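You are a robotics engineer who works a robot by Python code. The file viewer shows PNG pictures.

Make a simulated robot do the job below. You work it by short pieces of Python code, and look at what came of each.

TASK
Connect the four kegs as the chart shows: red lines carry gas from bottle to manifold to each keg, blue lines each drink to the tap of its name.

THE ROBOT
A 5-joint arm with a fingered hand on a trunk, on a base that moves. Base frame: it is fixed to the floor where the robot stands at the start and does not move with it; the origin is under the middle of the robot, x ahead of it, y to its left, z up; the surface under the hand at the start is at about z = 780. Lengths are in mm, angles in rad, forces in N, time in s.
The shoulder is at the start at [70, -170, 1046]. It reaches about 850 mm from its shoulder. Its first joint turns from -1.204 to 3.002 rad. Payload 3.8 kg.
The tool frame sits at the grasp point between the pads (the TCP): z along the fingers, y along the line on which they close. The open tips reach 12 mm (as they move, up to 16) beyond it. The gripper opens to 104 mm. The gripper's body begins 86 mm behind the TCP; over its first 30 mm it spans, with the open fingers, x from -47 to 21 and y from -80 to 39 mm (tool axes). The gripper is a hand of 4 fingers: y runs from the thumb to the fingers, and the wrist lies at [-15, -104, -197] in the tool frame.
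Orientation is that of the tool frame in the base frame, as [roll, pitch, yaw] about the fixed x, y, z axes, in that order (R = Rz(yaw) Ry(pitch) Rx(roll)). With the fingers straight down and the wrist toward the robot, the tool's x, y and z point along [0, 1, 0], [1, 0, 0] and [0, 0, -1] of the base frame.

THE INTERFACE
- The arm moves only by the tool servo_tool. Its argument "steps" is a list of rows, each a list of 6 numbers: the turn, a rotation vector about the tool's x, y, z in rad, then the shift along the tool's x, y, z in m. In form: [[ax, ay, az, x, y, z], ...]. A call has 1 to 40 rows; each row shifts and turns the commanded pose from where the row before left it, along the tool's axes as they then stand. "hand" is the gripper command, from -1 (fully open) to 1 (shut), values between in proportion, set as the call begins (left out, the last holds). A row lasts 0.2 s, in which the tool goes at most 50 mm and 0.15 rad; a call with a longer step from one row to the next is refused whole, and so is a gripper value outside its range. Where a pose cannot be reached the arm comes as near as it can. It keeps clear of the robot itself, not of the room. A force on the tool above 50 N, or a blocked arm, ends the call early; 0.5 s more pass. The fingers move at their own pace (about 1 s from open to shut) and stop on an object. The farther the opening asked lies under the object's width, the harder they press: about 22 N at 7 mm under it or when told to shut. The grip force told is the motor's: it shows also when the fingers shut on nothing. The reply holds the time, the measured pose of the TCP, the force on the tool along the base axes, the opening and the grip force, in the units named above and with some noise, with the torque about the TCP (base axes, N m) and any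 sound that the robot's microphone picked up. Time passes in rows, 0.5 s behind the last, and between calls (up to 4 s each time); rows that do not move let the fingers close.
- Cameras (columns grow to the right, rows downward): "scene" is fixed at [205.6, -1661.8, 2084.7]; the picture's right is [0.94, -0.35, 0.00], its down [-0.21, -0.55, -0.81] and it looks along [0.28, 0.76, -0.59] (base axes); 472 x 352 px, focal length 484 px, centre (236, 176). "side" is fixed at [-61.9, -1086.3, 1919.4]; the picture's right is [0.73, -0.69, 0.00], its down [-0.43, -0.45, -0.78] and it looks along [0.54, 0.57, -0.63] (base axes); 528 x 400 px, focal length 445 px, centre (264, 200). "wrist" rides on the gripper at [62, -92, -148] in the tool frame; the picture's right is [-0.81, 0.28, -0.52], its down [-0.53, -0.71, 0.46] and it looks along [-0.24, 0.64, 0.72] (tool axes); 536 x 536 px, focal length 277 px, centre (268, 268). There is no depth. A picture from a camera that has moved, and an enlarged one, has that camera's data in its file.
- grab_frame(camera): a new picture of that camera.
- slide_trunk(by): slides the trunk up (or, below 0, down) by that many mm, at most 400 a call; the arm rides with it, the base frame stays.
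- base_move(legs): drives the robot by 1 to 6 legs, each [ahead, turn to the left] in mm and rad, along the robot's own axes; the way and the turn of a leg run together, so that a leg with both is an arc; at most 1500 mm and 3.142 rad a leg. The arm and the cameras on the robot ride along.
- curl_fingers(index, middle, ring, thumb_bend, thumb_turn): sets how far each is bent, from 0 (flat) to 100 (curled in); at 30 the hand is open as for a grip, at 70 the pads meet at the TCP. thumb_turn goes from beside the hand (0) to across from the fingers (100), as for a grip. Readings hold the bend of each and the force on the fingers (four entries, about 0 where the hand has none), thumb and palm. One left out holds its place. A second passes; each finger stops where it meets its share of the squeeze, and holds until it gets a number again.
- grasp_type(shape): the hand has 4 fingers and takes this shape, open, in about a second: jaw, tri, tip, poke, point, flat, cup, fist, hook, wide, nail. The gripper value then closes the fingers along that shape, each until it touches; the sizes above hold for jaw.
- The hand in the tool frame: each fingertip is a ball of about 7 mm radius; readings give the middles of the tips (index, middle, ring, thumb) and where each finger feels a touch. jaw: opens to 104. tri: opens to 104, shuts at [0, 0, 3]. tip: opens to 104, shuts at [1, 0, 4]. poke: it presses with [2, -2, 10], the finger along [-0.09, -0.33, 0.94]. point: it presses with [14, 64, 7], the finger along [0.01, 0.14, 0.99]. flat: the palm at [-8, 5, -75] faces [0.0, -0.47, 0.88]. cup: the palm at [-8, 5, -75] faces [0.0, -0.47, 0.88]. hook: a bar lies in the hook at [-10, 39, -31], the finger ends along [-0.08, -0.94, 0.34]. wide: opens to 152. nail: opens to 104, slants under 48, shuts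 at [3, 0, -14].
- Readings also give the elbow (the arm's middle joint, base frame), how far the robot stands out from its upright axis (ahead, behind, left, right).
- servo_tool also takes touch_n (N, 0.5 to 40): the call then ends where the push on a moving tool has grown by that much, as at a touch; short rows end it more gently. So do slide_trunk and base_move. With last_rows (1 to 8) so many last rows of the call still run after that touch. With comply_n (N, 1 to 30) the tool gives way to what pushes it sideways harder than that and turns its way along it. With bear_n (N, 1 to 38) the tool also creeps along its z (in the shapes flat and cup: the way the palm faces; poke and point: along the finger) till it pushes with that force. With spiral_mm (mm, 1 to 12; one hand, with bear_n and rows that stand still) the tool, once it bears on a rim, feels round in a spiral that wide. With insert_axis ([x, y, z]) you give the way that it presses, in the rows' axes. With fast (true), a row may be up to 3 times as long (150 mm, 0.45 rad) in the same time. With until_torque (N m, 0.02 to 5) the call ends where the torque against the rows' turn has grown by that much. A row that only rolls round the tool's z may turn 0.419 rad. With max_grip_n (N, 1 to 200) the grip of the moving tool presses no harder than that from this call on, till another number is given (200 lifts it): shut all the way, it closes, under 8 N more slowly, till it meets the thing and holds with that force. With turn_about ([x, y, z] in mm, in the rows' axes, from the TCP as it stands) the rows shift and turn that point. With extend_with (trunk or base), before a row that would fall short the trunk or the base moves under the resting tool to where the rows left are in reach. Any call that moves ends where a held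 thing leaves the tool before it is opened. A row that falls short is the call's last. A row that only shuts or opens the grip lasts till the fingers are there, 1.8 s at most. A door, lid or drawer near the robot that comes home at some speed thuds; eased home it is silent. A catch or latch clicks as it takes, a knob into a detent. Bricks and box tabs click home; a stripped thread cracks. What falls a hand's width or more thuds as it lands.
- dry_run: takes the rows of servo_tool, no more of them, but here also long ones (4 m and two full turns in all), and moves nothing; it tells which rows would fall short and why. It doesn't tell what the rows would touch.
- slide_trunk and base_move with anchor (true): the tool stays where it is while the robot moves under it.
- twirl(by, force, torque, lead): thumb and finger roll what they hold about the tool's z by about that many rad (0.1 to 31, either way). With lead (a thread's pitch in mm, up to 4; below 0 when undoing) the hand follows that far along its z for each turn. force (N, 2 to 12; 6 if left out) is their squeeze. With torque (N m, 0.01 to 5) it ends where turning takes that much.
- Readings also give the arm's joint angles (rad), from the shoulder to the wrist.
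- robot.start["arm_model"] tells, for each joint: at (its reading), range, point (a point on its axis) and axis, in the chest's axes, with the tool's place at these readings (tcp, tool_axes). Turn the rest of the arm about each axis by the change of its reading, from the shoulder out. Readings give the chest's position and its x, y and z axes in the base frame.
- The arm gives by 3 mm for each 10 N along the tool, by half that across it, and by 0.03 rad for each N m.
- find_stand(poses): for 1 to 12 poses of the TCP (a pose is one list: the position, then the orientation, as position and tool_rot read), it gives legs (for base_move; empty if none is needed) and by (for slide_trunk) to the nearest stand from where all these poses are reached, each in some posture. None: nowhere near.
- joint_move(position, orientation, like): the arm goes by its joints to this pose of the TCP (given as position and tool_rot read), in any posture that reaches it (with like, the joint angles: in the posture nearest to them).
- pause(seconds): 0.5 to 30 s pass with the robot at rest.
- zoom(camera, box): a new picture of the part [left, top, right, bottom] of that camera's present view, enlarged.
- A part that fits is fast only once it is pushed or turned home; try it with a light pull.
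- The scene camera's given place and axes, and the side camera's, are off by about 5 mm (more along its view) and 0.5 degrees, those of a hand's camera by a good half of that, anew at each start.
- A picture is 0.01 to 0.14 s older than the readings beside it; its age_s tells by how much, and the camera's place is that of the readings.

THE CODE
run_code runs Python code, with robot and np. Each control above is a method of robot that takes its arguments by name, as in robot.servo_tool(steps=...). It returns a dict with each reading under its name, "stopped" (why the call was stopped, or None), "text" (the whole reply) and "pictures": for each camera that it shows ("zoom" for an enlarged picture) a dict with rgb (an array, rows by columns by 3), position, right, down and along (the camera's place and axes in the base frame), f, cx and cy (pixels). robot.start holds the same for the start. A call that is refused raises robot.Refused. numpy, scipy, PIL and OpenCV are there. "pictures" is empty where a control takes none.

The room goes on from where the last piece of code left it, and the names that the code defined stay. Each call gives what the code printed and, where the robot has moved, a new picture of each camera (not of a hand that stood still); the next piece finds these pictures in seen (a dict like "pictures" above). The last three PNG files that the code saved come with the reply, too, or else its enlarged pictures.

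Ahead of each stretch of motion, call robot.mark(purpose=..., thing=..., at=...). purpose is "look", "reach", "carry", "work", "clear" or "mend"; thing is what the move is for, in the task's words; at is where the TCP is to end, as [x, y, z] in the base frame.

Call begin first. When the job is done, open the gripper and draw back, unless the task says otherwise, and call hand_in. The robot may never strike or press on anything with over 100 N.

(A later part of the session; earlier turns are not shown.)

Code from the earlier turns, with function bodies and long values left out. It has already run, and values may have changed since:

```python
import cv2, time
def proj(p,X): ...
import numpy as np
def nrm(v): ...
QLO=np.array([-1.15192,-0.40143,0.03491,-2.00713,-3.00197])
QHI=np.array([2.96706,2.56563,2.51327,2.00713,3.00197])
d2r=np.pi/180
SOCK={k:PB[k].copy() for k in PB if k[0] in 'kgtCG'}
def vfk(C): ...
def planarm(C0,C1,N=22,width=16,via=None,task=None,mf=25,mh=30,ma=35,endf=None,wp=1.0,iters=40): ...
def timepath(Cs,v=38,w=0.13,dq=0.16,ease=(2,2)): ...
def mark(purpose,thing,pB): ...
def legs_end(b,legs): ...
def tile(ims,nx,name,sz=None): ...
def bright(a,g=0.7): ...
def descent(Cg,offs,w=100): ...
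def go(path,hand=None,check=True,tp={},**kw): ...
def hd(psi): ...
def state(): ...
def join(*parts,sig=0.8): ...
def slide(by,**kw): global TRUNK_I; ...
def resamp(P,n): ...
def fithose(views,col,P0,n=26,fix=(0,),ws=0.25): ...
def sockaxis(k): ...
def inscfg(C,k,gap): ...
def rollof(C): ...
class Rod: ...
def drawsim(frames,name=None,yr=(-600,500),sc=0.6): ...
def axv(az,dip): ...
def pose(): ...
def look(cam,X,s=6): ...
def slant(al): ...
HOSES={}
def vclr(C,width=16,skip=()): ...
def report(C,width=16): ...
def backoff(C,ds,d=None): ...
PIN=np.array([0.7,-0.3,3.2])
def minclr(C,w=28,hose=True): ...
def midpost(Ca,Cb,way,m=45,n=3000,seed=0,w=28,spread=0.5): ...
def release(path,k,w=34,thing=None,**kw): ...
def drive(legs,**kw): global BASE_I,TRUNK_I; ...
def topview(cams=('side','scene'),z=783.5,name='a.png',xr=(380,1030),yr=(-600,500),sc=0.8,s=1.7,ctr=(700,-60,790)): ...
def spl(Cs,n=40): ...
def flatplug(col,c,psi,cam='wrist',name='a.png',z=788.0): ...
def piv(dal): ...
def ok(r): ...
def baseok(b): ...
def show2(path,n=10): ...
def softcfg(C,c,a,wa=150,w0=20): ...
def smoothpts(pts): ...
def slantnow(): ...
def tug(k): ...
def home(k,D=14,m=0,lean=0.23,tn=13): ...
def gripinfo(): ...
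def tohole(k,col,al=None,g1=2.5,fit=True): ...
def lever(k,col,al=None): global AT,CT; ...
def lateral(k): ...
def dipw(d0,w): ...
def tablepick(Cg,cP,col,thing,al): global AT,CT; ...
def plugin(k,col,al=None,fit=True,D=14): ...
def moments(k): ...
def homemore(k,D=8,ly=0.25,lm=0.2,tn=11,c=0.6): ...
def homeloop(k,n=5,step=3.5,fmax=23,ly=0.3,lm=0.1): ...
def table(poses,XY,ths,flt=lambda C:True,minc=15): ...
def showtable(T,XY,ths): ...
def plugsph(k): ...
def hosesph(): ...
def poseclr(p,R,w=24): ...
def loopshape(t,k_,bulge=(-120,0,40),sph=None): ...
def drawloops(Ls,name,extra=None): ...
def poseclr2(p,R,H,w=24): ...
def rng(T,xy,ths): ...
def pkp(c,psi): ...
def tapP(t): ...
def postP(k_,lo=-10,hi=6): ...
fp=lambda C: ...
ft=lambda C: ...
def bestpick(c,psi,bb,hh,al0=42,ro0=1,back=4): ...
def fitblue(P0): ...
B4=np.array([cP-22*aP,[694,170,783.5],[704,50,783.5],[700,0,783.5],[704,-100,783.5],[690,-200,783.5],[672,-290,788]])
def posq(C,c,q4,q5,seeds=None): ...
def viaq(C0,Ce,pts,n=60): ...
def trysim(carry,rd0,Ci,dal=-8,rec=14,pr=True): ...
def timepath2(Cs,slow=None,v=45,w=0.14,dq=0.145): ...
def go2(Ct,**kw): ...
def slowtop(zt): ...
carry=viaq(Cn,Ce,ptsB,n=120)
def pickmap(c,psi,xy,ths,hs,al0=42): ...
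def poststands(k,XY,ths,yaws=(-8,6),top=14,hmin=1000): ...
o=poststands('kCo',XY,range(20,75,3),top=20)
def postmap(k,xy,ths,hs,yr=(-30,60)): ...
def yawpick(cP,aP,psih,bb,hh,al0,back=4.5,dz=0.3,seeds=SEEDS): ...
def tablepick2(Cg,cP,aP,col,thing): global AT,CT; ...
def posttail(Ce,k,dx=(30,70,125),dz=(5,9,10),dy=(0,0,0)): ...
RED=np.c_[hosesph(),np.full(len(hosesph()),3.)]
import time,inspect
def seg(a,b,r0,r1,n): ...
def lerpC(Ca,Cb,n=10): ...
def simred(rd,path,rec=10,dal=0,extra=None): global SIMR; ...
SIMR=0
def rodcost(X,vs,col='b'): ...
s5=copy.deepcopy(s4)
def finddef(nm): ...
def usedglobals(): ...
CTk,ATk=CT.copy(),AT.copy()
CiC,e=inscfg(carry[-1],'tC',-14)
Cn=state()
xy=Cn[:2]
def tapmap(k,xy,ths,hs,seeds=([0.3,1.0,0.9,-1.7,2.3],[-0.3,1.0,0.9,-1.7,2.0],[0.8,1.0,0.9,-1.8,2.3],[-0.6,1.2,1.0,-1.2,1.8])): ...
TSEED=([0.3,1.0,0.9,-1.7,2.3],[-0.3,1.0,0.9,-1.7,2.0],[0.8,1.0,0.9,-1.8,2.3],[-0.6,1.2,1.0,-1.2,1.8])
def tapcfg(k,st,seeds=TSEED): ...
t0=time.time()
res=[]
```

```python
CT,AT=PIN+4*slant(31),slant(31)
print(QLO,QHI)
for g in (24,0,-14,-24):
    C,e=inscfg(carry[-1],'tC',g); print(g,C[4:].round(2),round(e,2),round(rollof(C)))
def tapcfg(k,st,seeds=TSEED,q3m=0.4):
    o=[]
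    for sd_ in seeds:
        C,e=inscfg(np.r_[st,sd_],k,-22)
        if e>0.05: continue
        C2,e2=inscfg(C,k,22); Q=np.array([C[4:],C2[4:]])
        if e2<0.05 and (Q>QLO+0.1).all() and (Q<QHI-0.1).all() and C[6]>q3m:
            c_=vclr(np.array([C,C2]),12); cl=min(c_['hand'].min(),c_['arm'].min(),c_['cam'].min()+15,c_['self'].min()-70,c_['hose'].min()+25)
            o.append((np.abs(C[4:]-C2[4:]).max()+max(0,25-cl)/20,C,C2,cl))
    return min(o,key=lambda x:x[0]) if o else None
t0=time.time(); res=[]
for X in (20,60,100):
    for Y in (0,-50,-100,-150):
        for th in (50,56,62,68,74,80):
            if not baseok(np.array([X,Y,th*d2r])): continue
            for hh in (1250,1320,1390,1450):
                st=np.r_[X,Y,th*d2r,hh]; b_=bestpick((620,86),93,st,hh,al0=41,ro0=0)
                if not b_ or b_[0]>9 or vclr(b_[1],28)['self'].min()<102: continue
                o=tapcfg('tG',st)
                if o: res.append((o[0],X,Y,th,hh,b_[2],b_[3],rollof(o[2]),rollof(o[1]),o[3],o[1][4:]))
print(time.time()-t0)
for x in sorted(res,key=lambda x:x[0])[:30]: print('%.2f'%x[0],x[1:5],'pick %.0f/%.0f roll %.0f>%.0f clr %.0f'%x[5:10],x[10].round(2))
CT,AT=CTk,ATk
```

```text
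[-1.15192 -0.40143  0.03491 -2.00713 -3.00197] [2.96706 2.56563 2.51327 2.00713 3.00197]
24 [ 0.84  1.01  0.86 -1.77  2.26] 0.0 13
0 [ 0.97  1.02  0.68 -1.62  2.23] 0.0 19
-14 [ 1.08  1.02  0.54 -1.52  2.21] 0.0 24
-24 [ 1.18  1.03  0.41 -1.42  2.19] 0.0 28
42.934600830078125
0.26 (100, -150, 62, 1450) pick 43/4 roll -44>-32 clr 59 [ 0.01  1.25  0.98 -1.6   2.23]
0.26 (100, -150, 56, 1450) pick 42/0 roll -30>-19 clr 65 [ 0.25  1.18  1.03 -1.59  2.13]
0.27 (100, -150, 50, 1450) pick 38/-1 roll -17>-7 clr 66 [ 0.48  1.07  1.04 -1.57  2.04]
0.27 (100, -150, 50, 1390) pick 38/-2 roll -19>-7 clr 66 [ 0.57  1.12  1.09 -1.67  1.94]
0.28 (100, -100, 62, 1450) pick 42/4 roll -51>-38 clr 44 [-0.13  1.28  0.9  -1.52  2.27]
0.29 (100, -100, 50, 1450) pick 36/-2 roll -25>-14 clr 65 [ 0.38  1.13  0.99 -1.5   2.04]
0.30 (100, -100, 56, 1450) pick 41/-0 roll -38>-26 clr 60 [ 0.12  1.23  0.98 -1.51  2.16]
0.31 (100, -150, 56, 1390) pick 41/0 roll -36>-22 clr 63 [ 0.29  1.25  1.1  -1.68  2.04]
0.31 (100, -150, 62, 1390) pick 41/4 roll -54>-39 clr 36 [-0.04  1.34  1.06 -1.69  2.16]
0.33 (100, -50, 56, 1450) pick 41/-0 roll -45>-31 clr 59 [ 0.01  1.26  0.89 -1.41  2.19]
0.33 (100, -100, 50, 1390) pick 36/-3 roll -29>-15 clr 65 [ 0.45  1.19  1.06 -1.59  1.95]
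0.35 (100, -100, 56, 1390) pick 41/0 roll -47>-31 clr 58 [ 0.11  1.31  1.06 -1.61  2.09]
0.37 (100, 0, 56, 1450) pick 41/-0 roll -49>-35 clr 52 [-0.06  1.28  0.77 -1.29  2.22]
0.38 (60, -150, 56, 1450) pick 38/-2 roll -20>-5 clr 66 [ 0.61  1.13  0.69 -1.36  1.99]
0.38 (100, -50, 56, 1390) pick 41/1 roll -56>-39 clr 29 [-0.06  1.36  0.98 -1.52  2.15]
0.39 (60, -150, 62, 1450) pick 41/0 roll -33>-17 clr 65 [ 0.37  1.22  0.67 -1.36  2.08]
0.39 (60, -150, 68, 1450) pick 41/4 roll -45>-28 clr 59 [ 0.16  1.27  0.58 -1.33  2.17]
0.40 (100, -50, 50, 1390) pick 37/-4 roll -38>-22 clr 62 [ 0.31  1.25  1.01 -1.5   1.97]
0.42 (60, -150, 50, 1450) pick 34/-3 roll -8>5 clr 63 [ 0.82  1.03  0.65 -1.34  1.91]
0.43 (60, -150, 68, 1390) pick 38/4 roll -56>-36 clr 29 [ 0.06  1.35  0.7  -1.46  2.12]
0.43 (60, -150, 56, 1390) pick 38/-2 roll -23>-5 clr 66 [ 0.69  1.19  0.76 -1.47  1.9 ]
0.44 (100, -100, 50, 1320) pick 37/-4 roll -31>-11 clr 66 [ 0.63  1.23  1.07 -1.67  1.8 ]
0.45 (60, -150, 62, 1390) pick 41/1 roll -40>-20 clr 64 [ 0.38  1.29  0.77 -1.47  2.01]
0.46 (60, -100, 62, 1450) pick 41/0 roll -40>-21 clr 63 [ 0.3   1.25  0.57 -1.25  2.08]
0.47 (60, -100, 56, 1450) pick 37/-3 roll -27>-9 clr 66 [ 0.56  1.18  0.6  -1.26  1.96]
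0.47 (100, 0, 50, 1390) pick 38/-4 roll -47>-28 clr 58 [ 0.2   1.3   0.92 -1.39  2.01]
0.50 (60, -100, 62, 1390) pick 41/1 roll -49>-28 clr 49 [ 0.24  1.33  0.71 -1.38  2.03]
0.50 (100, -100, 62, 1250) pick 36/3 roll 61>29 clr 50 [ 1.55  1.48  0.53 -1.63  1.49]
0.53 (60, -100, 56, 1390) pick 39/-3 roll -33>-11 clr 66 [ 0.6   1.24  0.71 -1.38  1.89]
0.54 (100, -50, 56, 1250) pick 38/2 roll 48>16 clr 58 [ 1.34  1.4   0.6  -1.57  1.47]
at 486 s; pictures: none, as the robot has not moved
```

```python
CT,AT=PIN+4*slant(31),slant(31); res=[]
for d_ in (40,60,80):
    X,Y=xy+d_*hd(36.5*d2r)[:2]
    for th in (44,48,52,56):
        for hh in (1300,1350,1400,1450):
            st=np.r_[X,Y,th*d2r,hh]; b_=bestpick((620,86),93,st,hh,al0=41,ro0=0)
            if not b_ or b_[0]>12 or vclr(b_[1],28)['self'].min()<102: continue
            o=tapcfg('tG',st)
            if o: res.append((o[0],d_,round(X),round(Y),th,hh,b_[2],b_[3],rollof(o[2]),rollof(o[1]),o[3],o[1][4:]))
for x in sorted(res,key=lambda x:x[0])[:30]: print('%.2f'%x[0],x[1:6],'pick %.0f/%.0f roll %.0f>%.0f clr %.0f'%x[6:11],x[11].round(2))
CT,AT=PIN+4*slant(36),slant(36)
for xy_ in ((102,37),(100,-60),(100,-120)):
    print(xy_); postmap('kGo',xy_,[15,20,25,30,35,40,45],[1000,1100,1200,1300,1400],yr=(-25,25))
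CT,AT=CTk,ATk
```

```text
0.34 (80, 118, 49, 56, 1450) pick 42/2 roll -56>-43 clr 31 [-0.28  1.31  0.75 -1.25  2.33]
0.37 (80, 118, 49, 52, 1450) pick 39/-2 roll -50>-36 clr 50 [-0.12  1.29  0.81 -1.25  2.23]
0.39 (80, 118, 49, 48, 1300) pick 39/2 roll 38>15 clr 58 [ 1.38  1.35  0.41 -1.35  1.37]
0.40 (60, 102, 37, 56, 1450) pick 41/1 roll -52>-36 clr 44 [-0.1   1.29  0.67 -1.18  2.23]
0.41 (80, 118, 49, 48, 1450) pick 34/-4 roll -42>-28 clr 59 [ 0.08  1.25  0.85 -1.25  2.12]
0.44 (60, 102, 37, 52, 1300) pick 36/4 roll 32>8 clr 62 [ 1.24  1.4   0.43 -1.3   1.42]
0.44 (60, 102, 37, 52, 1450) pick 38/-3 roll -45>-29 clr 59 [ 0.08  1.27  0.72 -1.19  2.13]
0.46 (80, 118, 49, 48, 1400) pick 38/-3 roll -52>-35 clr 43 [ 0.02  1.33  0.94 -1.34  2.1 ]
0.47 (60, 102, 37, 52, 1400) pick 41/-1 roll -55>-36 clr 34 [-0.01  1.35  0.82 -1.29  2.12]
0.51 (40, 86, 25, 56, 1400) pick 41/2 roll -57>-37 clr 28 [ 0.    1.35  0.68 -1.22  2.12]
0.51 (40, 86, 25, 56, 1450) pick 40/-1 roll -47>-28 clr 59 [ 0.14  1.27  0.54 -1.09  2.1 ]
0.52 (60, 102, 37, 48, 1400) pick 36/-5 roll -45>-26 clr 60 [ 0.25  1.29  0.84 -1.28  1.97]
0.52 (60, 102, 37, 48, 1300) pick 41/-0 roll 34>6 clr 62 [ 1.18  1.32  0.52 -1.34  1.45]
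0.55 (40, 86, 25, 52, 1450) pick 36/-4 roll -39>-20 clr 64 [ 0.34  1.24  0.57 -1.1   1.99]
0.57 (40, 86, 25, 52, 1400) pick 40/-3 roll -48>-26 clr 55 [ 0.26  1.31  0.71 -1.22  1.98]
0.63 (40, 86, 25, 52, 1300) pick 38/2 roll 28>-4 clr 65 [ 0.96  1.37  0.55 -1.29  1.54]
0.66 (60, 102, 37, 48, 1350) pick 40/-3 roll -55>-29 clr 32 [ 0.26  1.35  0.9  -1.35  1.91]
0.82 (40, 86, 25, 48, 1350) pick 39/-5 roll -45>-13 clr 65 [ 0.68  1.28  0.7  -1.28  1.71]
0.84 (80, 118, 49, 52, 1400) pick 41/1 roll -61>-45 clr 16 [-0.23  1.38  0.9  -1.35  2.24]
0.89 (40, 86, 25, 52, 1350) pick 41/-0 roll -59>-31 clr 21 [ 0.23  1.37  0.79 -1.29  1.94]
1.08 (60, 102, 37, 56, 1400) pick 40/4 roll -63>-46 clr 12 [-0.24  1.37  0.77 -1.29  2.24]
1.50 (80, 118, 49, 56, 1400) pick 39/5 roll -68>-53 clr 2 [-0.43  1.39  0.83 -1.36  2.34]
1.51 (80, 118, 49, 48, 1350) pick 41/-1 roll -64>-41 clr 6 [-0.05  1.42  1.   -1.41  2.08]
1.75 (60, 102, 37, 52, 1350) pick 40/2 roll -67>-44 clr 1 [-0.11  1.43  0.89 -1.36  2.12]
1.82 (40, 86, 25, 56, 1350) pick 37/4 roll -69>-45 clr -0 [-0.13  1.43  0.76 -1.3   2.12]
1.83 (80, 118, 49, 44, 1300) pick 42/-4 roll -63>-24 clr 8 [ 0.48  1.34  1.   -1.44  1.74]
1.95 (80, 118, 49, 52, 1350) pick 38/4 roll -75>-55 clr -5 [-0.38  1.48  0.95 -1.43  2.25]
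(102, 37)
               1000          1100          1200          1300          1400
  15    -19>-20 c-3             .             .             .             .
  20       -2>-2 c5      -3>-6 c6             .             .             .
  25     11>12 c-16    13>12 c-20      8>2 c-12             .             .
  30     19>21 c-26    23>23 c-29    20>17 c-27     7>-3 c-11             .
  35              .             .    27>25 c-30    18>12 c-25     -3>-19 c4
  40              .             .             .    24>20 c-29      9>1 c-14
  45              .             .             .    27>24 c-30     15>8 c-22
(100, -60)
               1000          1100          1200          1300          1400
  15              .             .             .             .             .
  20     -11>-13 c4   -19>-25 c-3             .             .             .
  25       7>8 c-11      8>5 c-12             .             .             .
  30     21>23 c-28    25>24 c-29    19>14 c-26             .             .
  35              .             .             .    19>10 c-26             .
  40              .             .             .    31>25 c-27     9>-5 c-15
  45              .             .             .             .    21>13 c-28
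(100, -120)
               1000          1100          1200          1300          1400
  15              .             .             .             .             .
  20              .             .             .             .             .
  25       -2>-2 c4     -8>-16 c5             .             .             .
  30     17>19 c-25    19>18 c-26             .             .             .
  35              .             .             .             .             .
  40              .             .             .    30>22 c-28             .
  45              .             .             .             .     20>9 c-27
at 486 s; pictures: none, as the robot has not moved
```

```python
bN=np.r_[xy+62*hd(36.5*d2r)[:2],49.5*d2r]; HN=1300; k='tG'
cP=np.array([620,86,788.]); aP=hd(93*d2r)
_,Cg,al,ro=bestpick(cP,93,bN,HN,al0=41,ro0=0); print(bN,Cg[4:].round(2),al,ro,report(Cg,28))
CT,AT=PIN+4*slant(41),slant(41); CT0,AT0=CT.copy(),AT.copy()
CT,AT=piv(-9); o=tapcfg(k,np.r_[bN,HN]); Ci,e=inscfg(o[1],k,-14); Ce,e2=inscfg(Ci,k,25); print(Ci[4:].round(2),Ce[4:].round(2),rollof(Ci),rollof(Ce),report(np.array([Ci,Ce]),12))
for g in (25,10,0,-7,-14,-20,-26): C,e=inscfg(Ci,k,g); print(g,C[4:].round(2),round(rollof(C)),round(e,2))
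CT,AT=CT0,AT0
B3=np.array([cP-22*aP,[622,-50,783.5],[622,-150,783.5],[630,-200,783.5],[631,-300,783.5],[640,-400,783.5],[648,-485,788]]); rd0=Rod(B3,557); rd0.rest(cP,aP)
for c in ((625,60,950),(640,-20,1150),(665,-90,1330),(700,-130,1420),(790,-220,1360)):
    print(c)
    for q4 in (-0.4,-0.9,-1.4,-1.8):
        s=''
        for q5 in (1.7,2.3,2.85):
            C=posq(Ce,np.array(c,float),q4,q5); p,R=[x[0] for x in vfk(C)[:2]]; s+=' | %s e%.0f a%s c%.0f'%(C[4:].round(1),np.linalg.norm(p+R@CT-c),(R@AT).round(1),minclr(C,12)[0])
        print(s)
```

```text
[104.00247817  38.49856033   0.86393798] [-0.61  0.78  1.77 -0.31  1.79] 39.26832337137539 1.5841379872892638 fing 1@0 hand 43@0 arm 107@0 body 295@0 self 204@0 cam 90@0 hose 217@0 jlim 0.54
[ 1.4   1.37  0.39 -1.34  1.38] [ 1.76  1.44  0.29 -1.48  1.3 ] 16.54562697289405 36.99553355593935 fing 12@0 hand 64@0 arm 133@0 body 295@0 self 269@1 cam 90@0 hose 102@1 jlim 0.25
25 [ 1.76  1.44  0.29 -1.48  1.3 ] 37 0.0
10 [ 1.64  1.41  0.31 -1.42  1.32] 30 0.0
0 [ 1.55  1.39  0.34 -1.38  1.34] 25 0.0
-7 [ 1.48  1.38  0.36 -1.36  1.36] 21 0.0
-14 [ 1.4   1.37  0.39 -1.34  1.38] 17 0.0
-20 [ 1.32  1.36  0.42 -1.32  1.41] 12 0.0
-26 [ 1.23  1.35  0.46 -1.3   1.44] 8 0.0
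(625, 60, 950)
 | [-0.9  1.8  2.1 -0.4  1.7] e68 a[-0.6  0.5 -0.6] c81 | [-0.9  1.7  2.  -0.4  2.3] e72 a[-0.4  0.9 -0.3] c89 | [-0.9  1.5  2.  -0.4  2.8] e73 a[0.1 1.  0. ] c99
 | [-0.9  1.8  2.3 -0.9  1.7] e40 a[-0.4  0.5 -0.8] c105 | [-0.9  1.7  2.2 -0.9  2.3] e49 a[-0.2  0.9 -0.4] c105 | [-0.9  1.5  2.2 -0.9  2.8] e50 a[ 0.2  1.  -0.1] c105
 | [-0.6  1.2  2.4 -1.4  1.7] e16 a[ 0.1  0.8 -0.6] c105 | [-0.7  1.2  2.4 -1.4  2.3] e16 a[ 0.4  0.9 -0.3] c105 | [-0.7  1.1  2.4 -1.4  2.8] e16 a[0.7 0.7 0. ] c105
 | [-0.3  0.8  2.4 -1.8  1.7] e10 a[ 0.4  0.8 -0.5] c105 | [-0.4  0.8  2.4 -1.8  2.3] e14 a[ 0.7  0.7 -0.2] c105 | [-0.4  0.7  2.4 -1.8  2.8] e14 a[0.9 0.3 0. ] c105
(640, -20, 1150)
 | [-0.6  1.7  2.  -0.4  1.7] e252 a[-0.5  0.6 -0.6] c2 | [-0.6  1.7  2.  -0.4  2.3] e256 a[-0.3  0.9 -0.2] c-3 | [-0.6  1.5  2.  -0.4  2.8] e257 a[0.1 1.  0.2] c17
 | [-0.6  1.7  2.2 -0.9  1.7] e225 a[-0.2  0.7 -0.7] c13 | [-0.6  1.6  2.2 -0.9  2.3] e233 a[-0.1  1.  -0.3] c19 | [-0.6  1.5  2.2 -0.9  2.8] e235 a[0.3 0.9 0.2] c30
 | [-0.6  1.7  2.4 -1.4  1.7] e169 a[ 0.1  0.6 -0.8] c10 | [-0.6  1.6  2.4 -1.4  2.3] e180 a[ 0.2  0.9 -0.3] c4 | [-0.6  1.5  2.4 -1.4  2.8] e182 a[0.5 0.9 0.1] c11
 | [-0.6  1.7  2.4 -1.8  1.7] e123 a[ 0.4  0.5 -0.8] c11 | [-0.6  1.6  2.4 -1.8  2.3] e132 a[ 0.6  0.7 -0.4] c9 | [-0.6  1.5  2.4 -1.8  2.8] e133 a[0.7 0.7 0.1] c9
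(665, -90, 1330)
 | [ 0.2  1.7  1.8 -0.4  1.7] e340 a[-0.   1.  -0.3] c105 | [ 0.2  1.6  1.7 -0.4  2.3] e343 a[-0.1  1.   0.3] c105 | [ 0.2  1.6  1.7 -0.4  2.8] e344 a[0.  0.7 0.7] c94
 | [ 0.2  1.7  2.  -0.9  1.7] e312 a[ 0.2  0.9 -0.2] c105 | [ 0.2  1.6  1.9 -0.9  2.3] e320 a[0.2 0.9 0.3] c105 | [ 0.2  1.6  1.9 -0.9  2.8] e321 a[0.2 0.6 0.7] c105
 | [ 0.2  1.7  2.2 -1.4  1.7] e255 a[ 0.5  0.8 -0.2] c105 | [ 0.2  1.6  2.2 -1.4  2.3] e267 a[0.4 0.8 0.3] c105 | [ 0.2  1.6  2.2 -1.4  2.8] e269 a[0.4 0.5 0.7] c105
 | [ 0.2  1.7  2.4 -1.8  1.7] e191 a[ 0.7  0.7 -0.1] c105 | [ 0.2  1.6  2.3 -1.8  2.3] e205 a[0.6 0.7 0.4] c105 | [ 0.2  1.6  2.3 -1.8  2.8] e207 a[0.6 0.4 0.7] c105
(700, -130, 1420)
 | [ 0.6  1.6  1.5 -0.4  1.7] e308 a[0.2 1.  0.2] c87 | [ 0.6  1.6  1.5 -0.4  2.3] e311 a[0.  0.8 0.6] c79 | [ 0.6  1.6  1.5 -0.4  2.8] e312 a[0.  0.4 0.9] c70
 | [ 0.6  1.6  1.7 -0.9  1.7] e280 a[0.5 0.9 0.2] c105 | [ 0.6  1.6  1.7 -0.9  2.3] e288 a[0.3 0.7 0.7] c98 | [ 0.6  1.6  1.7 -0.9  2.8] e289 a[0.2 0.3 0.9] c94
 | [ 0.6  1.7  1.9 -1.4  1.7] e223 a[0.7 0.7 0.3] c105 | [ 0.6  1.6  1.9 -1.4  2.3] e235 a[0.5 0.5 0.7] c105 | [ 0.6  1.6  1.9 -1.4  2.8] e237 a[0.4 0.1 0.9] c105
 | [ 0.6  1.7  2.1 -1.8  1.7] e159 a[0.8 0.5 0.3] c105 | [ 0.6  1.6  2.1 -1.8  2.3] e173 a[0.7 0.3 0.7] c105 | [ 0.6  1.6  2.1 -1.8  2.8] e175 a[ 0.5 -0.   0.9] c105
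(790, -220, 1360)
 | [ 0.3  1.6  0.9 -0.4  1.7] e269 a[0.7 0.7 0. ] c-42 | [ 0.3  1.6  0.9 -0.4  2.3] e272 a[0.6 0.6 0.5] c-45 | [ 0.3  1.6  0.9 -0.4  2.8] e272 a[0.5 0.3 0.8] c-47
 | [ 0.3  1.6  1.1 -0.9  1.7] e241 a[0.9 0.5 0. ] c-14 | [ 0.3  1.6  1.1 -0.9  2.3] e249 a[0.8 0.4 0.5] c-19 | [ 0.3  1.6  1.1 -0.9  2.8] e250 a[0.6 0.1 0.8] c-21
 | [ 2.6  1.4  0.2 -1.4  1.7] e184 a[ 0.9 -0.2  0.3] c53 | [ 0.3  1.6  1.3 -1.4  2.3] e195 a[0.9 0.1 0.5] c35 | [ 0.3  1.6  1.3 -1.4  2.8] e197 a[ 0.7 -0.1  0.7] c31
 | [ 2.8  1.4  0.2 -1.8  1.7] e104 a[1.  0.1 0.2] c101 | [ 2.8  1.4  0.2 -1.8  2.3] e119 a[ 1.  -0.1 -0.2] c102 | [ 2.8  1.3  0.2 -1.8  2.8] e122 a[ 0.8 -0.1 -0.6] c105
at 486 s; pictures: none, as the robot has not moved
```

```python
def nearmap(st,zs=(1250,1400),Ys=(200,100,0,-100,-200,-300),amin=-0.15):
    rng=np.random.default_rng(0); n=400000; Q=rng.uniform([-1.0,0.2,0.3,-1.87,1.0],[1.8,2.3,2.3,0.3,2.87],(n,5)); Q[:n//2,3]=rng.uniform(-1.87,-1.4,n//2)
    p,R=vfk(np.c_[np.tile(st,(n,1)),Q])[:2]; c=p+R@CT; a=R@AT
    for z in zs:
        s='  z%d '%z
        for Y in Ys:
            m=(abs(c[:,2]-z)<20)&(abs(c[:,1]-Y)<15)&(a[:,2]>amin)
            if m.any():
                i=np.nonzero(m)[0][(c[m,0]-120*a[m,0]).argmin()]; s+='| Y%d X%.0f a%s '%(Y,c[i,0],a[i].round(1))
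            else: s+='| Y%d - '%Y
        print(s)
for st in ((104,38,49.5,1300),(104,38,52,1450),(100,-100,53,1420),(60,-150,56,1420),(60,-200,56,1420)):
    print(st); nearmap(np.r_[st[0],st[1],st[2]*d2r,st[3]])
```

```text
(104, 38, 49.5, 1300)
  z1250 | Y200 X769 a[0.8 0.2 0.5] | Y100 X804 a[0.8 0.3 0.6] | Y0 X840 a[ 0.8  0.6 -0.1] | Y-100 X907 a[1.  0.2 0.1] | Y-200 X921 a[ 1.   0.1 -0. ] | Y-300 X906 a[ 1.  -0.2 -0. ] 
  z1400 | Y200 X761 a[0.7 0.  0.7] | Y100 X785 a[0.6 0.8 0.2] | Y0 X814 a[0.8 0.6 0.1] | Y-100 X868 a[0.9 0.3 0.1] | Y-200 X884 a[ 1.   0.1 -0.1] | Y-300 X873 a[ 1.   0.  -0.1] 
(104, 38, 52, 1450)
  z1250 | Y200 X725 a[0.9 0.4 0.3] | Y100 X770 a[0.9 0.4 0.3] | Y0 X787 a[ 0.8  0.6 -0.1] | Y-100 X862 a[0.9 0.3 0. ] | Y-200 X886 a[ 1.   0.1 -0.1] | Y-300 X877 a[ 1.  -0.1  0. ] 
  z1400 | Y200 X778 a[0.7 0.3 0.6] | Y100 X797 a[0.7 0.8 0. ] | Y0 X872 a[ 0.9  0.5 -0.1] | Y-100 X915 a[1.  0.2 0.2] | Y-200 X930 a[ 1. -0.  0.] | Y-300 X909 a[ 1.  -0.3 -0.1] 
(100, -100, 53, 1420)
  z1250 | Y200 X538 a[0.2 0.3 0.9] | Y100 X718 a[0.8 0.5 0.4] | Y0 X773 a[0.8 0.4 0.4] | Y-100 X791 a[ 0.8  0.6 -0. ] | Y-200 X872 a[0.9 0.3 0.2] | Y-300 X901 a[ 1.   0.2 -0. ] 
  z1400 | Y200 X550 a[ 0.4 -0.1  0.9] | Y100 X743 a[0.4 0.9 0.2] | Y0 X799 a[0.7 0.2 0.6] | Y-100 X843 a[0.8 0.5 0.4] | Y-200 X910 a[1.  0.3 0.1] | Y-300 X924 a[ 1.   0.1 -0. ] 
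(60, -150, 56, 1420)
  z1250 | Y200 X517 a[0.4 0.4 0.8] | Y100 X418 a[0.3 0.1 0.9] | Y0 X726 a[0.9 0.2 0.4] | Y-100 X741 a[ 0.7  0.7 -0. ] | Y-200 X836 a[0.9 0.4 0.2] | Y-300 X870 a[ 1.   0.3 -0. ] 
  z1400 | Y200 X499 a[0.2 0.1 1. ] | Y100 X709 a[0.8 0.2 0.6] | Y0 X740 a[0.6 0.7 0.4] | Y-100 X801 a[0.7 0.5 0.4] | Y-200 X874 a[0.9 0.3 0.1] | Y-300 X893 a[ 1.   0.1 -0. ] 
(60, -200, 56, 1420)
  z1250 | Y200 X588 a[0.6 0.7 0.5] | Y100 X477 a[0.2 0.3 0.9] | Y0 X693 a[0.7 0.7 0.2] | Y-100 X727 a[ 0.7  0.8 -0. ] | Y-200 X785 a[0.8 0.5 0.2] | Y-300 X856 a[0.9 0.3 0.2] 
  z1400 | Y200 X553 a[0.2 0.2 1. ] | Y100 X492 a[ 0.2 -0.1  1. ] | Y0 X724 a[0.7 0.3 0.7] | Y-100 X763 a[0.7 0.4 0.6] | Y-200 X832 a[0.8 0.6 0. ] | Y-300 X889 a[1.  0.2 0.1]
at 486 s; pictures: none, as the robot has not moved
```

```python
CT,AT=PIN+4*slant(31),slant(31)
TSEED=([0.3,1.0,0.9,-1.7,2.3],[0.8,1.0,0.9,-1.6,2.0],[1.2,0.6,1.0,-1.5,1.7],[1.0,1.2,0.9,-1.6,1.5],[0.8,0.3,1.2,-1.4,1.8])
def tapmap(k,xy,ths,hs):
    print('     '+''.join('%24d'%h_ for h_ in hs))
    for th in ths:
        s='%4d '%th
        for hh in hs:
            o=tapcfg(k,np.r_[xy,th*d2r,hh]); s+='%24s'%('%.2f r%.0f>%.0f q3 %.1f c%.0f'%(o[0],rollof(o[2]),rollof(o[1]),o[1][6],o[3]) if o else '.')
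        print(s)
for xy_ in ((100,-100),(100,-180),(70,-220)):
    print(xy_); tapmap('tG',xy_,(25,32,39,46,53),(1250,1320,1390,1460))
CT,AT=CT0,AT0
for xy_ in ((100,-100),(100,-180),(70,-220)):
    print(xy_); pickmap((620,86),93,xy_,(46,53,60,67,74),(1180,1250,1320,1390,1460),al0=41)
```

```text
(100, -100)
                         1250                    1320                    1390                    1460
  25                        .  0.58 r21>32 q3 0.5 c48  0.47 r17>25 q3 0.6 c52  0.47 r16>23 q3 0.6 c54
  32                        .  0.44 r13>24 q3 0.7 c53   0.39 r8>17 q3 0.8 c57   0.38 r7>15 q3 0.8 c58
  39                        .   0.39 r1>14 q3 0.9 c59   0.34 r-3>7 q3 0.9 c62   0.33 r-3>6 q3 0.9 c62
  46   0.59 r-6>24 q3 0.7 c53  0.37 r-17>0 q3 1.0 c64 0.31 r-18>-6 q3 1.0 c66 0.29 r-16>-6 q3 1.0 c66
  53  1.74 r-60>-4 q3 1.0 c140.51 r-46>-22 q3 1.1 c610.35 r-38>-23 q3 1.1 c620.29 r-30>-19 q3 1.0 c65
(100, -180)
                         1250                    1320                    1390                    1460
  25                        .  0.43 r27>33 q3 0.7 c48  0.40 r24>29 q3 0.7 c50  0.41 r22>27 q3 0.7 c51
  32                        .                       .  0.34 r16>22 q3 0.9 c54  0.35 r15>21 q3 0.9 c55
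  39                        .                       .   0.31 r7>14 q3 1.0 c58   0.31 r6>13 q3 1.0 c59
  46                        .                       .   0.29 r-5>4 q3 1.1 c63   0.28 r-5>3 q3 1.0 c63
  53                        .                       . 0.26 r-20>-9 q3 1.1 c66 0.26 r-18>-9 q3 1.0 c66
(70, -220)
                         1250                    1320                    1390                    1460
  25                        .                       .                       .                       .
  32                        .                       .  0.51 r24>31 q3 0.5 c48  0.55 r22>30 q3 0.4 c50
  39                        .  0.46 r21>31 q3 0.6 c49  0.41 r16>24 q3 0.7 c53  0.42 r14>22 q3 0.7 c54
  46                        .  0.40 r11>23 q3 0.7 c53   0.36 r6>16 q3 0.8 c58   0.37 r5>14 q3 0.8 c59
  53                        .  0.37 r-1>14 q3 0.8 c59   0.33 r-6>6 q3 0.9 c62   0.33 r-6>4 q3 0.8 c63
(100, -100)
           1180      1250      1320      1390      1460
  46          .         .     32/-4     33/-3     33/-3
  53      47/-3     43/-3     40/-2     39/-2     38/-2
  60       38/1      38/2      39/3      40/3      42/2
  67          .      30/4         .         .         .
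  74          .         .         .         .         .
(100, -180)
           1180      1250      1320      1390      1460
  46      34/-2     35/-2     36/-1     37/-1     37/-1
  53      35/-4     38/-2     40/-1     41/-0     41/-0
  60      44/-3     41/-0      41/2      42/3      44/3
  67       40/0      38/2      37/4      38/6      41/7
  74       33/1      33/3         .         .         .
(70, -220)
           1180      1250      1320      1390      1460
  46      35/-2     36/-1     37/-1     37/-1         .
  53      34/-4     37/-2     38/-1     40/-1         .
  60      42/-6     41/-2     41/-0      42/1      43/1
  67      45/-2     41/-0      40/2      40/4      44/4
  74       40/0      37/2      36/4      36/6         .
at 486 s; pictures: none, as the robot has not moved
```

```python
CT,AT=PIN+4*slant(31),slant(31)
for xy_ in ((54,1.5),(102,37),(120,50)):
    print(xy_); tapmap('tG',xy_,(18,25,32,39,44),(1250,1320,1390,1460))
CT,AT=CT0,AT0
for xy_ in ((102,37),(120,50)):
    print(xy_); pickmap((620,86),93,xy_,(39,44,48,52,56,60),(1180,1250,1320,1390,1460),al0=41)
    pickmap((700,-160),100,xy_,(25,32,39,46,53),(1100,1180,1250,1320,1390,1460),al0=38)
```

```text
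(54, 1.5)
                         1250                    1320                    1390                    1460
  18                        .                       .                       .                       .
  25                        .                       .                       .                       .
  32                        .                       .                       .                       .
  39                        .                       .                       .                       .
  44                        .                       .                       .                       .
(102, 37)
                         1250                    1320                    1390                    1460
  18                        .                       .                       .                       .
  25                        .                       .                       .                       .
  32                        .                       .                       .                       .
  39                        .                       . 0.55 r-21>-1 q3 0.7 c65 0.50 r-17>-1 q3 0.6 c65
  44                        . 0.89 r-42>-7 q3 0.8 c660.55 r-35>-15 q3 0.8 c650.48 r-27>-12 q3 0.7 c66
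(120, 50)
                         1250                    1320                    1390                    1460
  18                        .                       .                       .                       .
  25                        .                       .                       .                       .
  32                        .                       .  0.47 r-11>5 q3 0.7 c63  0.46 r-10>3 q3 0.7 c63
  39                        . 0.67 r-32>-5 q3 0.9 c660.47 r-28>-12 q3 0.9 c660.41 r-23>-10 q3 0.8 c66
  44                        .0.88 r-58>-27 q3 1.0 c230.50 r-43>-25 q3 1.0 c600.41 r-33>-20 q3 0.8 c65
(102, 37)
           1180      1250      1320      1390      1460
  39          .         .         .         .         .
  44       38/1     44/-3         .         .         .
  48          .      37/2     42/-2     37/-5     32/-5
  52          .         .      38/3     41/-0     37/-3
  56          .         .         .      39/4     41/-0
  60          .         .         .         .      42/4
           1100      1180      1250      1320      1390      1460
  25       48/1         .         .         .         .         .
  32          .      42/1         .         .         .         .
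  39          .         .     36/-1         .         .         .
  46          .         .         .     30/-4         .         .
  53          .         .         .      40/0         .         .
(120, 50)
           1180      1250      1320      1390      1460
  39      45/-2         .         .         .         .
  44       31/2     41/-0     40/-5         .         .
  48          .      33/3      40/1     39/-3     34/-4
  52          .         .      35/5      41/2     39/-2
  56          .         .         .      38/6      42/2
  60          .         .         .         .      42/6
           1100      1180      1250      1320      1390      1460
  25          .         .         .         .         .         .
  32          .      51/2         .         .         .         .
  39          .         .      42/1         .         .         .
  46          .         .         .     34/-2         .         .
  53          .         .         .      43/1         .         .
at 486 s; pictures: none, as the robot has not moved
```

```python
for xy_ in ((100,-100),(90,-150)):
    print(xy_); CT,AT=CT0,AT0
    pickmap((700,-160),100,xy_,(32,39,46,53,60),(1040,1100,1180,1250,1320,1390),al0=38)
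    CT,AT=PIN+4*slant(38),slant(38)
    postmap('kGo',xy_,[21,23,25,27,29,31],[950,1000,1050,1100,1150],yr=(-25,25))
    postmap('kTo',xy_,[10,15,20,25,30,35,40],[1000,1100,1200,1300],yr=(-25,60))
CT,AT=CT0,AT0
```

```text
(100, -100)
           1040      1100      1180      1250      1320      1390
  32          .      48/2         .         .         .         .
  39          .         .      43/3         .         .         .
  46          .         .         .      38/2         .         .
  53          .         .         .         .      38/0         .
  60          .         .         .         .         .     36/-2
                950          1000          1050          1100          1150
  21              .             .   -15>-19 c-1             .             .
  23       -7>-6 c6      -6>-7 c6     -8>-11 c5    -13>-19 c2             .
  25       -1>1 c-1       1>2 c-5      2>-0 c-5      -2>-8 c0   -12>-23 c-1
  27       6>8 c-12     9>10 c-16    10>10 c-18      9>6 c-17      4>-8 c-9
  29     12>14 c-20    15>17 c-25    17>18 c-27    18>16 c-27    15>10 c-24
  31     17>20 c-26    21>23 c-28    24>24 c-29    24>23 c-29    23>20 c-29
               1000          1100          1200          1300
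  10              .             .             .             .
  15    -16>-16 c-0             .             .             .
  20        0>2 c10      2>-0 c10             .             .
  25      12>14 c12     16>15 c13      11>6 c12             .
  30      20>23 c14     25>25 c16     22>19 c15      10>2 c11
  35      25>27 c16     30>30 c18     29>26 c17     20>14 c14
  40              .     32>33 c19     32>31 c19     25>21 c16
(90, -150)
           1040      1100      1180      1250      1320      1390
  32       46/0         .         .         .         .         .
  39          .         .         .         .         .         .
  46          .         .         .         .         .         .
  53          .         .         .         .     37/-5         .
  60          .         .         .         .      34/6     35/-4
                950          1000          1050          1100          1150
  21              .             .             .             .             .
  23              .             .             .             .             .
  25              .             .    -12>-15 c3             .             .
  27       -3>-3 c3      -2>-3 c2      -4>-7 c4     -9>-15 c4   -18>-24 c-3
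  29        3>5 c-7      5>5 c-11      5>3 c-11      2>-4 c-6     -8>-19 c2
  31      9>12 c-17    12>13 c-21    14>13 c-23    13>10 c-22     7>-4 c-14
               1000          1100          1200          1300
  10              .             .             .             .
  15              .             .             .             .
  20       -5>-5 c6     -8>-13 c5             .             .
  25      10>12 c11     12>11 c12       5>-5 c9             .
  30      21>23 c14     24>24 c16     21>17 c14             .
  35      28>30 c17     32>32 c19     30>27 c18     20>13 c14
  40      31>34 c18     37>37 c21     36>34 c20     28>22 c17
at 486 s; pictures: none, as the robot has not moved
```

```python
bN=np.r_[95,-170,47*d2r]; HN=1410; k='tG'
_,Cg,al,ro=bestpick(cP,93,bN,HN,al0=41,ro0=0); print(Cg[4:].round(2),al,ro,report(Cg,28))
CT,AT=PIN+4*slant(al),slant(al); CT0,AT0=CT.copy(),AT.copy()
CT,AT=piv(-7); o=tapcfg(k,np.r_[bN,HN]); Ci,e=inscfg(o[1],k,-14); Ce,e2=inscfg(Ci,k,25); print(Ci[4:].round(2),Ce[4:].round(2),rollof(Ci),rollof(Ce),report(np.array([Ci,Ce]),12))
CT,AT=CT0,AT0
def viasoft(C0,Ce,wps,wa=60,w0=25,n=100):
    out=[C0]
    for c,a in wps:
        C=softcfg(out[-1],np.array(c,float),a,wa=wa,w0=w0); out.append(C); p,R=[x[0] for x in vfk(C)[:2]]; e=np.linalg.norm(p+R@CT-c)
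        if e>6: print('   miss',c,round(e))
    return spl(out+[Ce],n)
wps=[((624,110,930),axv(90,-25)),((630,125,1130),axv(80,-45)),((640,115,1320),axv(60,-55)),((680,70,1430),axv(35,-55)),((760,-60,1400),axv(28,-38)),((825,-200,1320),axv(18,-20)),((875,-315,1238),axv(5,-6))]
carry=viasoft(Cg,Ce,wps); show2(carry,12); print(report(carry[5:],12))
C4=np.c_[resamp(HOSES['B4'],80),np.full(80,3.)]
def simfree(rd,path,Ci,dal=-10,rec=12,extra=C4):
    s,fr=simred(rd,np.vstack([path,Ci]),rec=rec,dal=dal,extra=extra); kk=k
    global SIMR
    RR=np.vstack([RED,extra]); SIMR=64.5; s.rest(SOCK[kk]-13.3*sockaxis(kk),sockaxis(kk),np.c_[RR[:,:3],np.maximum(RR[:,3],12)],n=120); SIMR=0
    c,a=s.end(); print('   free end',c.round(),'heading %.0f dip %.0f'%(np.degrees(np.arctan2(a[1],a[0])),-np.degrees(np.arcsin(a[2]))),[tuple(f[0][-1].round().astype(int).tolist()) for f in fr][2:]); return s,fr
rd0=Rod(B3,557); rd0.rest(cP,aP)
s1,fr=simfree(rd0,carry,Ci); drawsim(fr+[(s1.X,fr[-1][1])],'a.png'); print(s1.X[::4].round().tolist())
```

```text
[ 0.07  0.13  1.09 -0.28  1.03] 36.51643368442899 -1.4042329273868568 fing 1@0 hand 48@0 arm 118@0 body 506@0 self 117@0 cam 90@0 hose 222@0 jlim 0.53
[ 0.69  1.01  1.06 -1.67  1.92] [ 0.48  1.05  1.31 -1.83  2.  ] 0.6530068396093364 -7.644794366660528 fing 12@0 hand 69@0 arm 125@0 body 506@0 self 244@1 cam 90@1 hose 102@1 jlim 0.18
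[620.  86. 790.] [-0.05  1.    0.  ] [ 0.07  0.13  1.09 -0.28  1.03] y [1.   0.05 0.02] clr 1
[624. 107. 904.] [-0.04  0.94  0.34] [-0.05  0.15  1.4  -0.13  1.23] y [ 0.99 -0.02  0.15] clr 105
[ 626.  119. 1022.] [-0.04  0.81  0.59] [-0.1   0.19  1.68 -0.14  1.45] y [ 0.99 -0.07  0.16] clr 92
[ 630.  126. 1136.] [-0.01  0.67  0.74] [-0.07  0.24  1.92 -0.3   1.69] y [ 0.99 -0.09  0.08] clr 39
[ 631.  123. 1250.] [0.06 0.53 0.85] [ 0.02  0.31  2.15 -0.55  1.93] y [ 1.   -0.09 -0.01] clr 97
[ 653.  104. 1369.] [0.2  0.38 0.9 ] [ 0.25  0.42  2.32 -0.93  2.23] y [ 0.98 -0.15 -0.16] clr 105
[ 696.   48. 1440.] [0.39 0.28 0.88] [ 0.48  0.58  2.39 -1.39  2.45] y [ 0.89 -0.35 -0.29] clr 105
[ 747.  -34. 1414.] [0.58 0.35 0.74] [ 0.51  0.8   2.37 -1.72  2.42] y [ 0.71 -0.66 -0.24] clr 105
[ 791. -127. 1364.] [0.74 0.39 0.55] [ 0.36  1.04  2.28 -1.87  2.39] y [ 0.49 -0.87 -0.04] clr 105
[ 832. -214. 1309.] [0.87 0.33 0.37] [ 0.17  1.2   2.1  -1.89  2.4 ] y [ 0.29 -0.94  0.16] clr 105
[ 870. -305. 1244.] [0.97 0.14 0.18] [ 0.14  1.19  1.79 -1.88  2.33] y [ 0.09 -0.97  0.24] clr 92
[ 910. -355. 1203.] [ 0.99 -0.02 -0.12] [ 0.48  1.05  1.31 -1.83  2.  ] y [-0.   -0.99  0.13] clr 51
fing 51@94 hand 94@0 arm 140@0 body 506@0 self 119@0 cam 90@51 hose 22@21 jlim 0.12
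tq y [-0.18  0.07  0.08  0.09  0.07  0.05  0.12  0.27  0.26  0.34  0.24  0.48] 
   |tq| [0.18 0.07 0.09 0.09 0.07 0.08 0.19 0.3  0.26 0.34 0.32 0.48]
   free end [ 718. -129.  792.] heading 106 dip 16 [(644, -422, 790), (642, -327, 790), (640, -238, 786), (635, -115, 783), (660, 50, 813), (703, -50, 792), (709, -68, 783), (709, -68, 783), (710, -67, 785), (710, -96, 785)]
[[948.0, -355.0, 1203.0], [881.0, -356.0, 1185.0], [840.0, -356.0, 1132.0], [814.0, -352.0, 1070.0], [795.0, -339.0, 1006.0], [779.0, -316.0, 945.0], [764.0, -282.0, 888.0], [749.0, -237.0, 841.0], [732.0, -180.0, 809.0], [714.0, -117.0, 788.0]]
at 486 s; pictures: a.png
```

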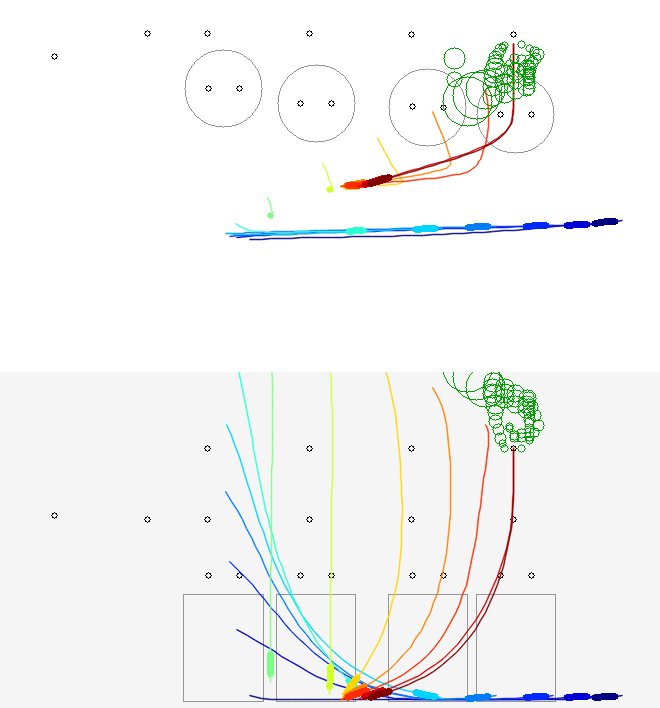

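```python
xyN=(75,-165)
CT,AT=piv(-7); tapmap('tG',xyN,(43,46,49),(1380,1410,1440)); CT,AT=CT0,AT0
pickmap((620,86),93,xyN,(43,46,49,52),(1380,1410,1440),al0=41)
pickmap((718,-129),100,xyN,(28,32,39,46,53,60),(1000,1050,1100,1180,1250,1320,1390),al0=36)
CT,AT=PIN+4*slant(38),slant(38); postmap('kGo',xyN,[25,27,29,31],[950,1000,1050,1100,1150],yr=(-25,25)); CT,AT=CT0,AT0
```

```text
1380                    1410                    1440
  43    0.41 r4>16 q3 0.7 c57   0.40 r3>14 q3 0.7 c58   0.40 r3>13 q3 0.7 c58
  46   0.39 r-1>12 q3 0.8 c59  0.37 r-2>10 q3 0.8 c60   0.37 r-2>9 q3 0.8 c61
  49    0.37 r-7>7 q3 0.8 c61   0.35 r-8>5 q3 0.8 c62   0.35 r-8>4 q3 0.8 c62
           1380      1410      1440
  43      33/-2     33/-2     33/-2
  46      34/-2     34/-2     34/-2
  49      35/-2     35/-2     36/-2
  52      37/-2     37/-2     37/-2
           1000      1050      1100      1180      1250      1320      1390
  28          .         .         .         .         .         .         .
  32          .         .         .         .         .         .         .
  39          .      47/0         .         .         .         .         .
  46          .         .         .         .         .         .         .
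  53          .         .         .         .     39/-5         .         .
  60          .         .         .         .         .     37/-3         .
                950          1000          1050          1100          1150
  25              .             .             .             .             .
  27              .             .    -11>-14 c3             .             .
  29       -3>-2 c2      -2>-3 c1      -4>-7 c4     -9>-14 c5   -17>-23 c-2
  31        3>5 c-8      5>5 c-10      5>3 c-10      1>-5 c-4     -8>-18 c3
at 486 s; pictures: none, as the robot has not moved
```

```python
bN=np.r_[80,-165,47.5*d2r]; HN=1410; Cn=state()
_,Cg,al,ro=bestpick(cP,93,bN,HN,al0=41,ro0=0); print(Cg[4:].round(2),al,ro)
Ch=descent(Cg,[np.array([0,-6,14]),np.array([0,-14,34])])[-1]
dv=bN[:2]-Cn[:2]; th1=np.arctan2(-dv[1],-dv[0]); legs=[[0,th1-Cn[2]],[-np.linalg.norm(dv),0],[0,bN[2]-th1]]; print(legs,legs_end(Cn[:3],legs)[-1])
p,R=pose(); dback=nrm(np.r_[-R[:2,2],0]); print(dback); bo=backoff(Cn,[12,30,60,85],d=dback+[0,0,-0.03]); print(report(bo,30))
way=[np.r_[Cn[:3],h_] for h_ in (Cn[3],1200,1300)]+[np.r_[b_,HN] for b_ in legs_end(Cn[:3],legs)[::3]]
qm=midpost(bo[-1],Ch,way,m=50,w=30); Ca=np.r_[Cn[:4],qm]; Cb=np.r_[bN,HN,qm]; print(vfk(np.array([Ca,Cb]))[0].round())
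print(report(np.array([np.r_[w_,qm] for w_ in way]),30))
p1=join(Cn,bo,planarm(bo[-1],Ca,width=30,mo=40)[0][1:]); print(report(p1[14:],30),len(timepath(p1,dq=0.14))); print(vfk(p1)[0][::6].round().tolist())
p2=planarm(Cb,Ch,width=30)[0]; print(report(p2,30),len(timepath(p2,dq=0.14)))
```

```text
[ 0.09  0.15  1.07 -0.29  1.04] 35.17837828710098 -1.9183192666064646
[[0, np.float64(1.0877711044568885)], [np.float64(-168.6108121209417), 0], [0, np.float64(-0.8956034585580056)]] [  80.         -165.            0.82903139]
[-0.99663263 -0.08199632  0.        ]
fing 25@1 hand 87@0 arm 130@1 body 287@0 self 257@0 cam 88@3 hose -6@0 jlim 0.63
mid cost 4.53 [-0.5   1.33  1.91  0.89  0.71]
[[ 509.   50.  874.]
 [ 517.  -31. 1174.]]
fing 50@7 hand 62@0 arm 68@0 body 287@0 self 264@14 cam 90@13 hose 106@13 jlim 0.61
fing 31@0 hand 62@35 arm 68@35 body 287@0 self 259@0 cam 89@8 hose 8@0 jlim 0.61 16
[[844.0, -54.0, 1010.0], [822.0, -55.0, 1009.0], [794.0, -57.0, 1008.0], [757.0, -55.0, 999.0], [714.0, -37.0, 973.0], [668.0, -14.0, 944.0], [620.0, 8.0, 918.0], [570.0, 28.0, 895.0], [518.0, 47.0, 876.0]]
fing 35@21 hand 85@21 arm 153@21 body 501@0 self 126@21 cam 90@0 hose 106@8 jlim 0.59 19
at 486 s; pictures: none, as the robot has not moved
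```

```python
SHIFT=np.zeros(3)
r=release(p1,'kCo',w=29,dq=0.14)
if ok(r):
    mark('reach','the next blue line\'s plug, for the GINGER tap',vfk(Cg)[0][0])
    r=slide(HN-state()[3])
    if ok(r): r=drive(legs)
Cn=state(); print(Cn.round(2),Cn[2]/d2r)
vs=[look(cm,np.array([820,20,1080.]),3.5) for cm in ('side','scene')]; tile([bright(v['rgb']) for v in vs],2,'a.png')
```

```text
t 490.1 stop None | p [509.3  49.5 873.4] F [ 0.  -0.8 -0.3] T [0.02, 0.03, 0.0] w 31.8 gf 0.1 | base [54.5  2. ] 36.49 h 1109.8 q [-0.503  1.326  1.909  0.885  0.707] | model err [ 0.5 -1.4  0. ] [ 0.    -0.004  0.001]
    {"joints allow a turn about the tool's z of": [0.0, 0.0]}
   rows 16 dq [-0.017 -0.001 -0.004  0.004 -0.006 -0.003]
t 493.9 stop None | p [ 509.8   50.  1173.5] F [-0.4 -0.1 -0.2] T [0.01, 0.0, 0.01] w 31.8 gf 0.0 | base [56.   1.7] 36.49 h 1407.6 q [-0.501  1.33   1.908  0.89   0.71 ] | model err [-0.4 -0.5  1.1] [ 0.002 -0.001  0.001]
t 500.6 stop None | p [ 518.1  -26.3 1174.6] F [ 0.  -0.5 -0.5] T [-0.02, 0.03, -0.04] w 31.8 gf 0.0 | base [  81.8 -163.8] 47.88 h 1410.8 q [-0.503  1.328  1.909  0.887  0.707] | model err [ 0.8 -0.1 -0.1] [-0.    -0.002 -0.001]
[  82.44 -163.8     0.84 1410.71   -0.5     1.33    1.91    0.89    0.71] 47.877483943173026
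at 501 s; pictures: scene, wrist, side, a.png
```

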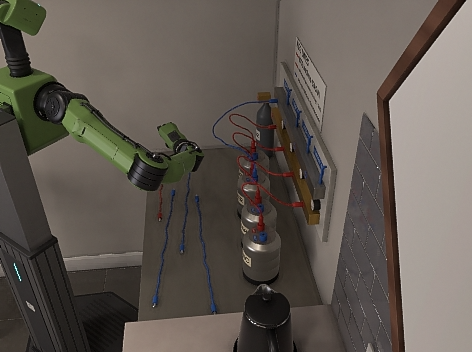

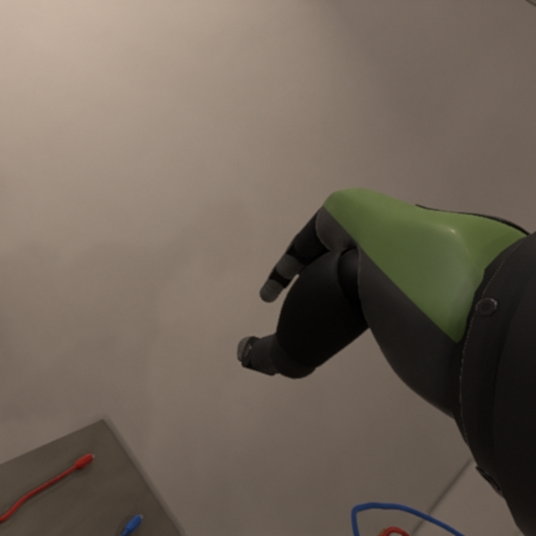

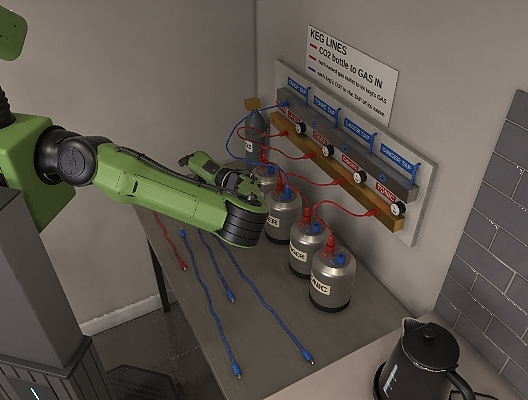

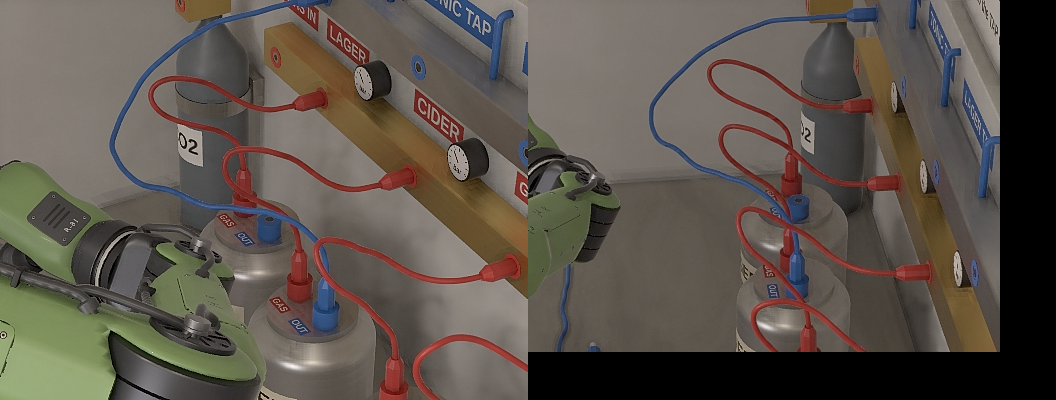

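```python
def fitloop(name,P0,ctr,s=3.5,col='b',out='b.png'):
    vs=[look(cm,np.array(ctr,float),s) for cm in ('side','scene')]
    Hf=fithose(vs,col,P0,n=26,fix=(0,-1)); HOSES[name]=Hf; print(Hf[::3].round().tolist(),round(np.linalg.norm(np.diff(Hf,axis=0),axis=1).sum())); ims=[]
    for v in vs:
        im=bright(v['rgb'])
        for u,w in proj(v,Hf): cv2.circle(im,(int(u),int(w)),2,(255,255,0),-1)
        ims.append(im)
    tile(ims,2,out); return Hf
Hf=fitloop('B4',s5.X[1:-3],(820,40,1130))
_,Cg,al,ro=bestpick(cP,93,Cn[:3],Cn[3],al0=41,ro0=0); print(al,ro); Ch=descent(Cg,[np.array([0,-6,14]),np.array([0,-14,34])])[-1]
p2=planarm(Cn,Ch,width=30)[0]; print(report(p2,30))
if minclr(p2,30).min()>25:
    r=go(p2,tp=dict(dq=0.14)); c_,a_=flatplug('b',cP,93,'wrist',name='a.png')
```

```text
[[848.0, -53.0, 1027.0], [822.0, -51.0, 1090.0], [766.0, -33.0, 1118.0], [722.0, 15.0, 1125.0], [700.0, 77.0, 1118.0], [724.0, 132.0, 1141.0], [778.0, 161.0, 1170.0], [841.0, 166.0, 1194.0], [907.0, 157.0, 1201.0]] 564
35.50817439037914 -1.8696461455744595
fing 35@21 hand 84@21 arm 152@21 body 499@0 self 127@21 cam 90@0 hose 106@11 jlim 0.60
t 504.6 stop None | p [620.1  65.4 826. ] F [ 0.6  0.7 -0.3] T [0.04, 0.0, 0.01] w 31.8 gf 0.0 | base [  81.6 -164.1] 47.93 h 1410.8 q [-0.003  0.197  1.299 -0.417  1.086] | model err [-0.3  0.3 -0.6] [ 0.002  0.001 -0.001]
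    {"joints allow a turn about the tool's z of": [0.0, 0.0]}
   rows 18 miss [-0.5 -0.2  0.1] [ 0.13 -0.08 -0.  ] dq [ 0.092 -0.001  0.002  0.001  0.002  0.001]
flat plug [620.6  86.5 788. ] heading 92.3 raw [620.6  86.5 788.1] [-0.03  1.   -0.02]
at 505 s; pictures: scene, wrist, side, b.png, a.png
```

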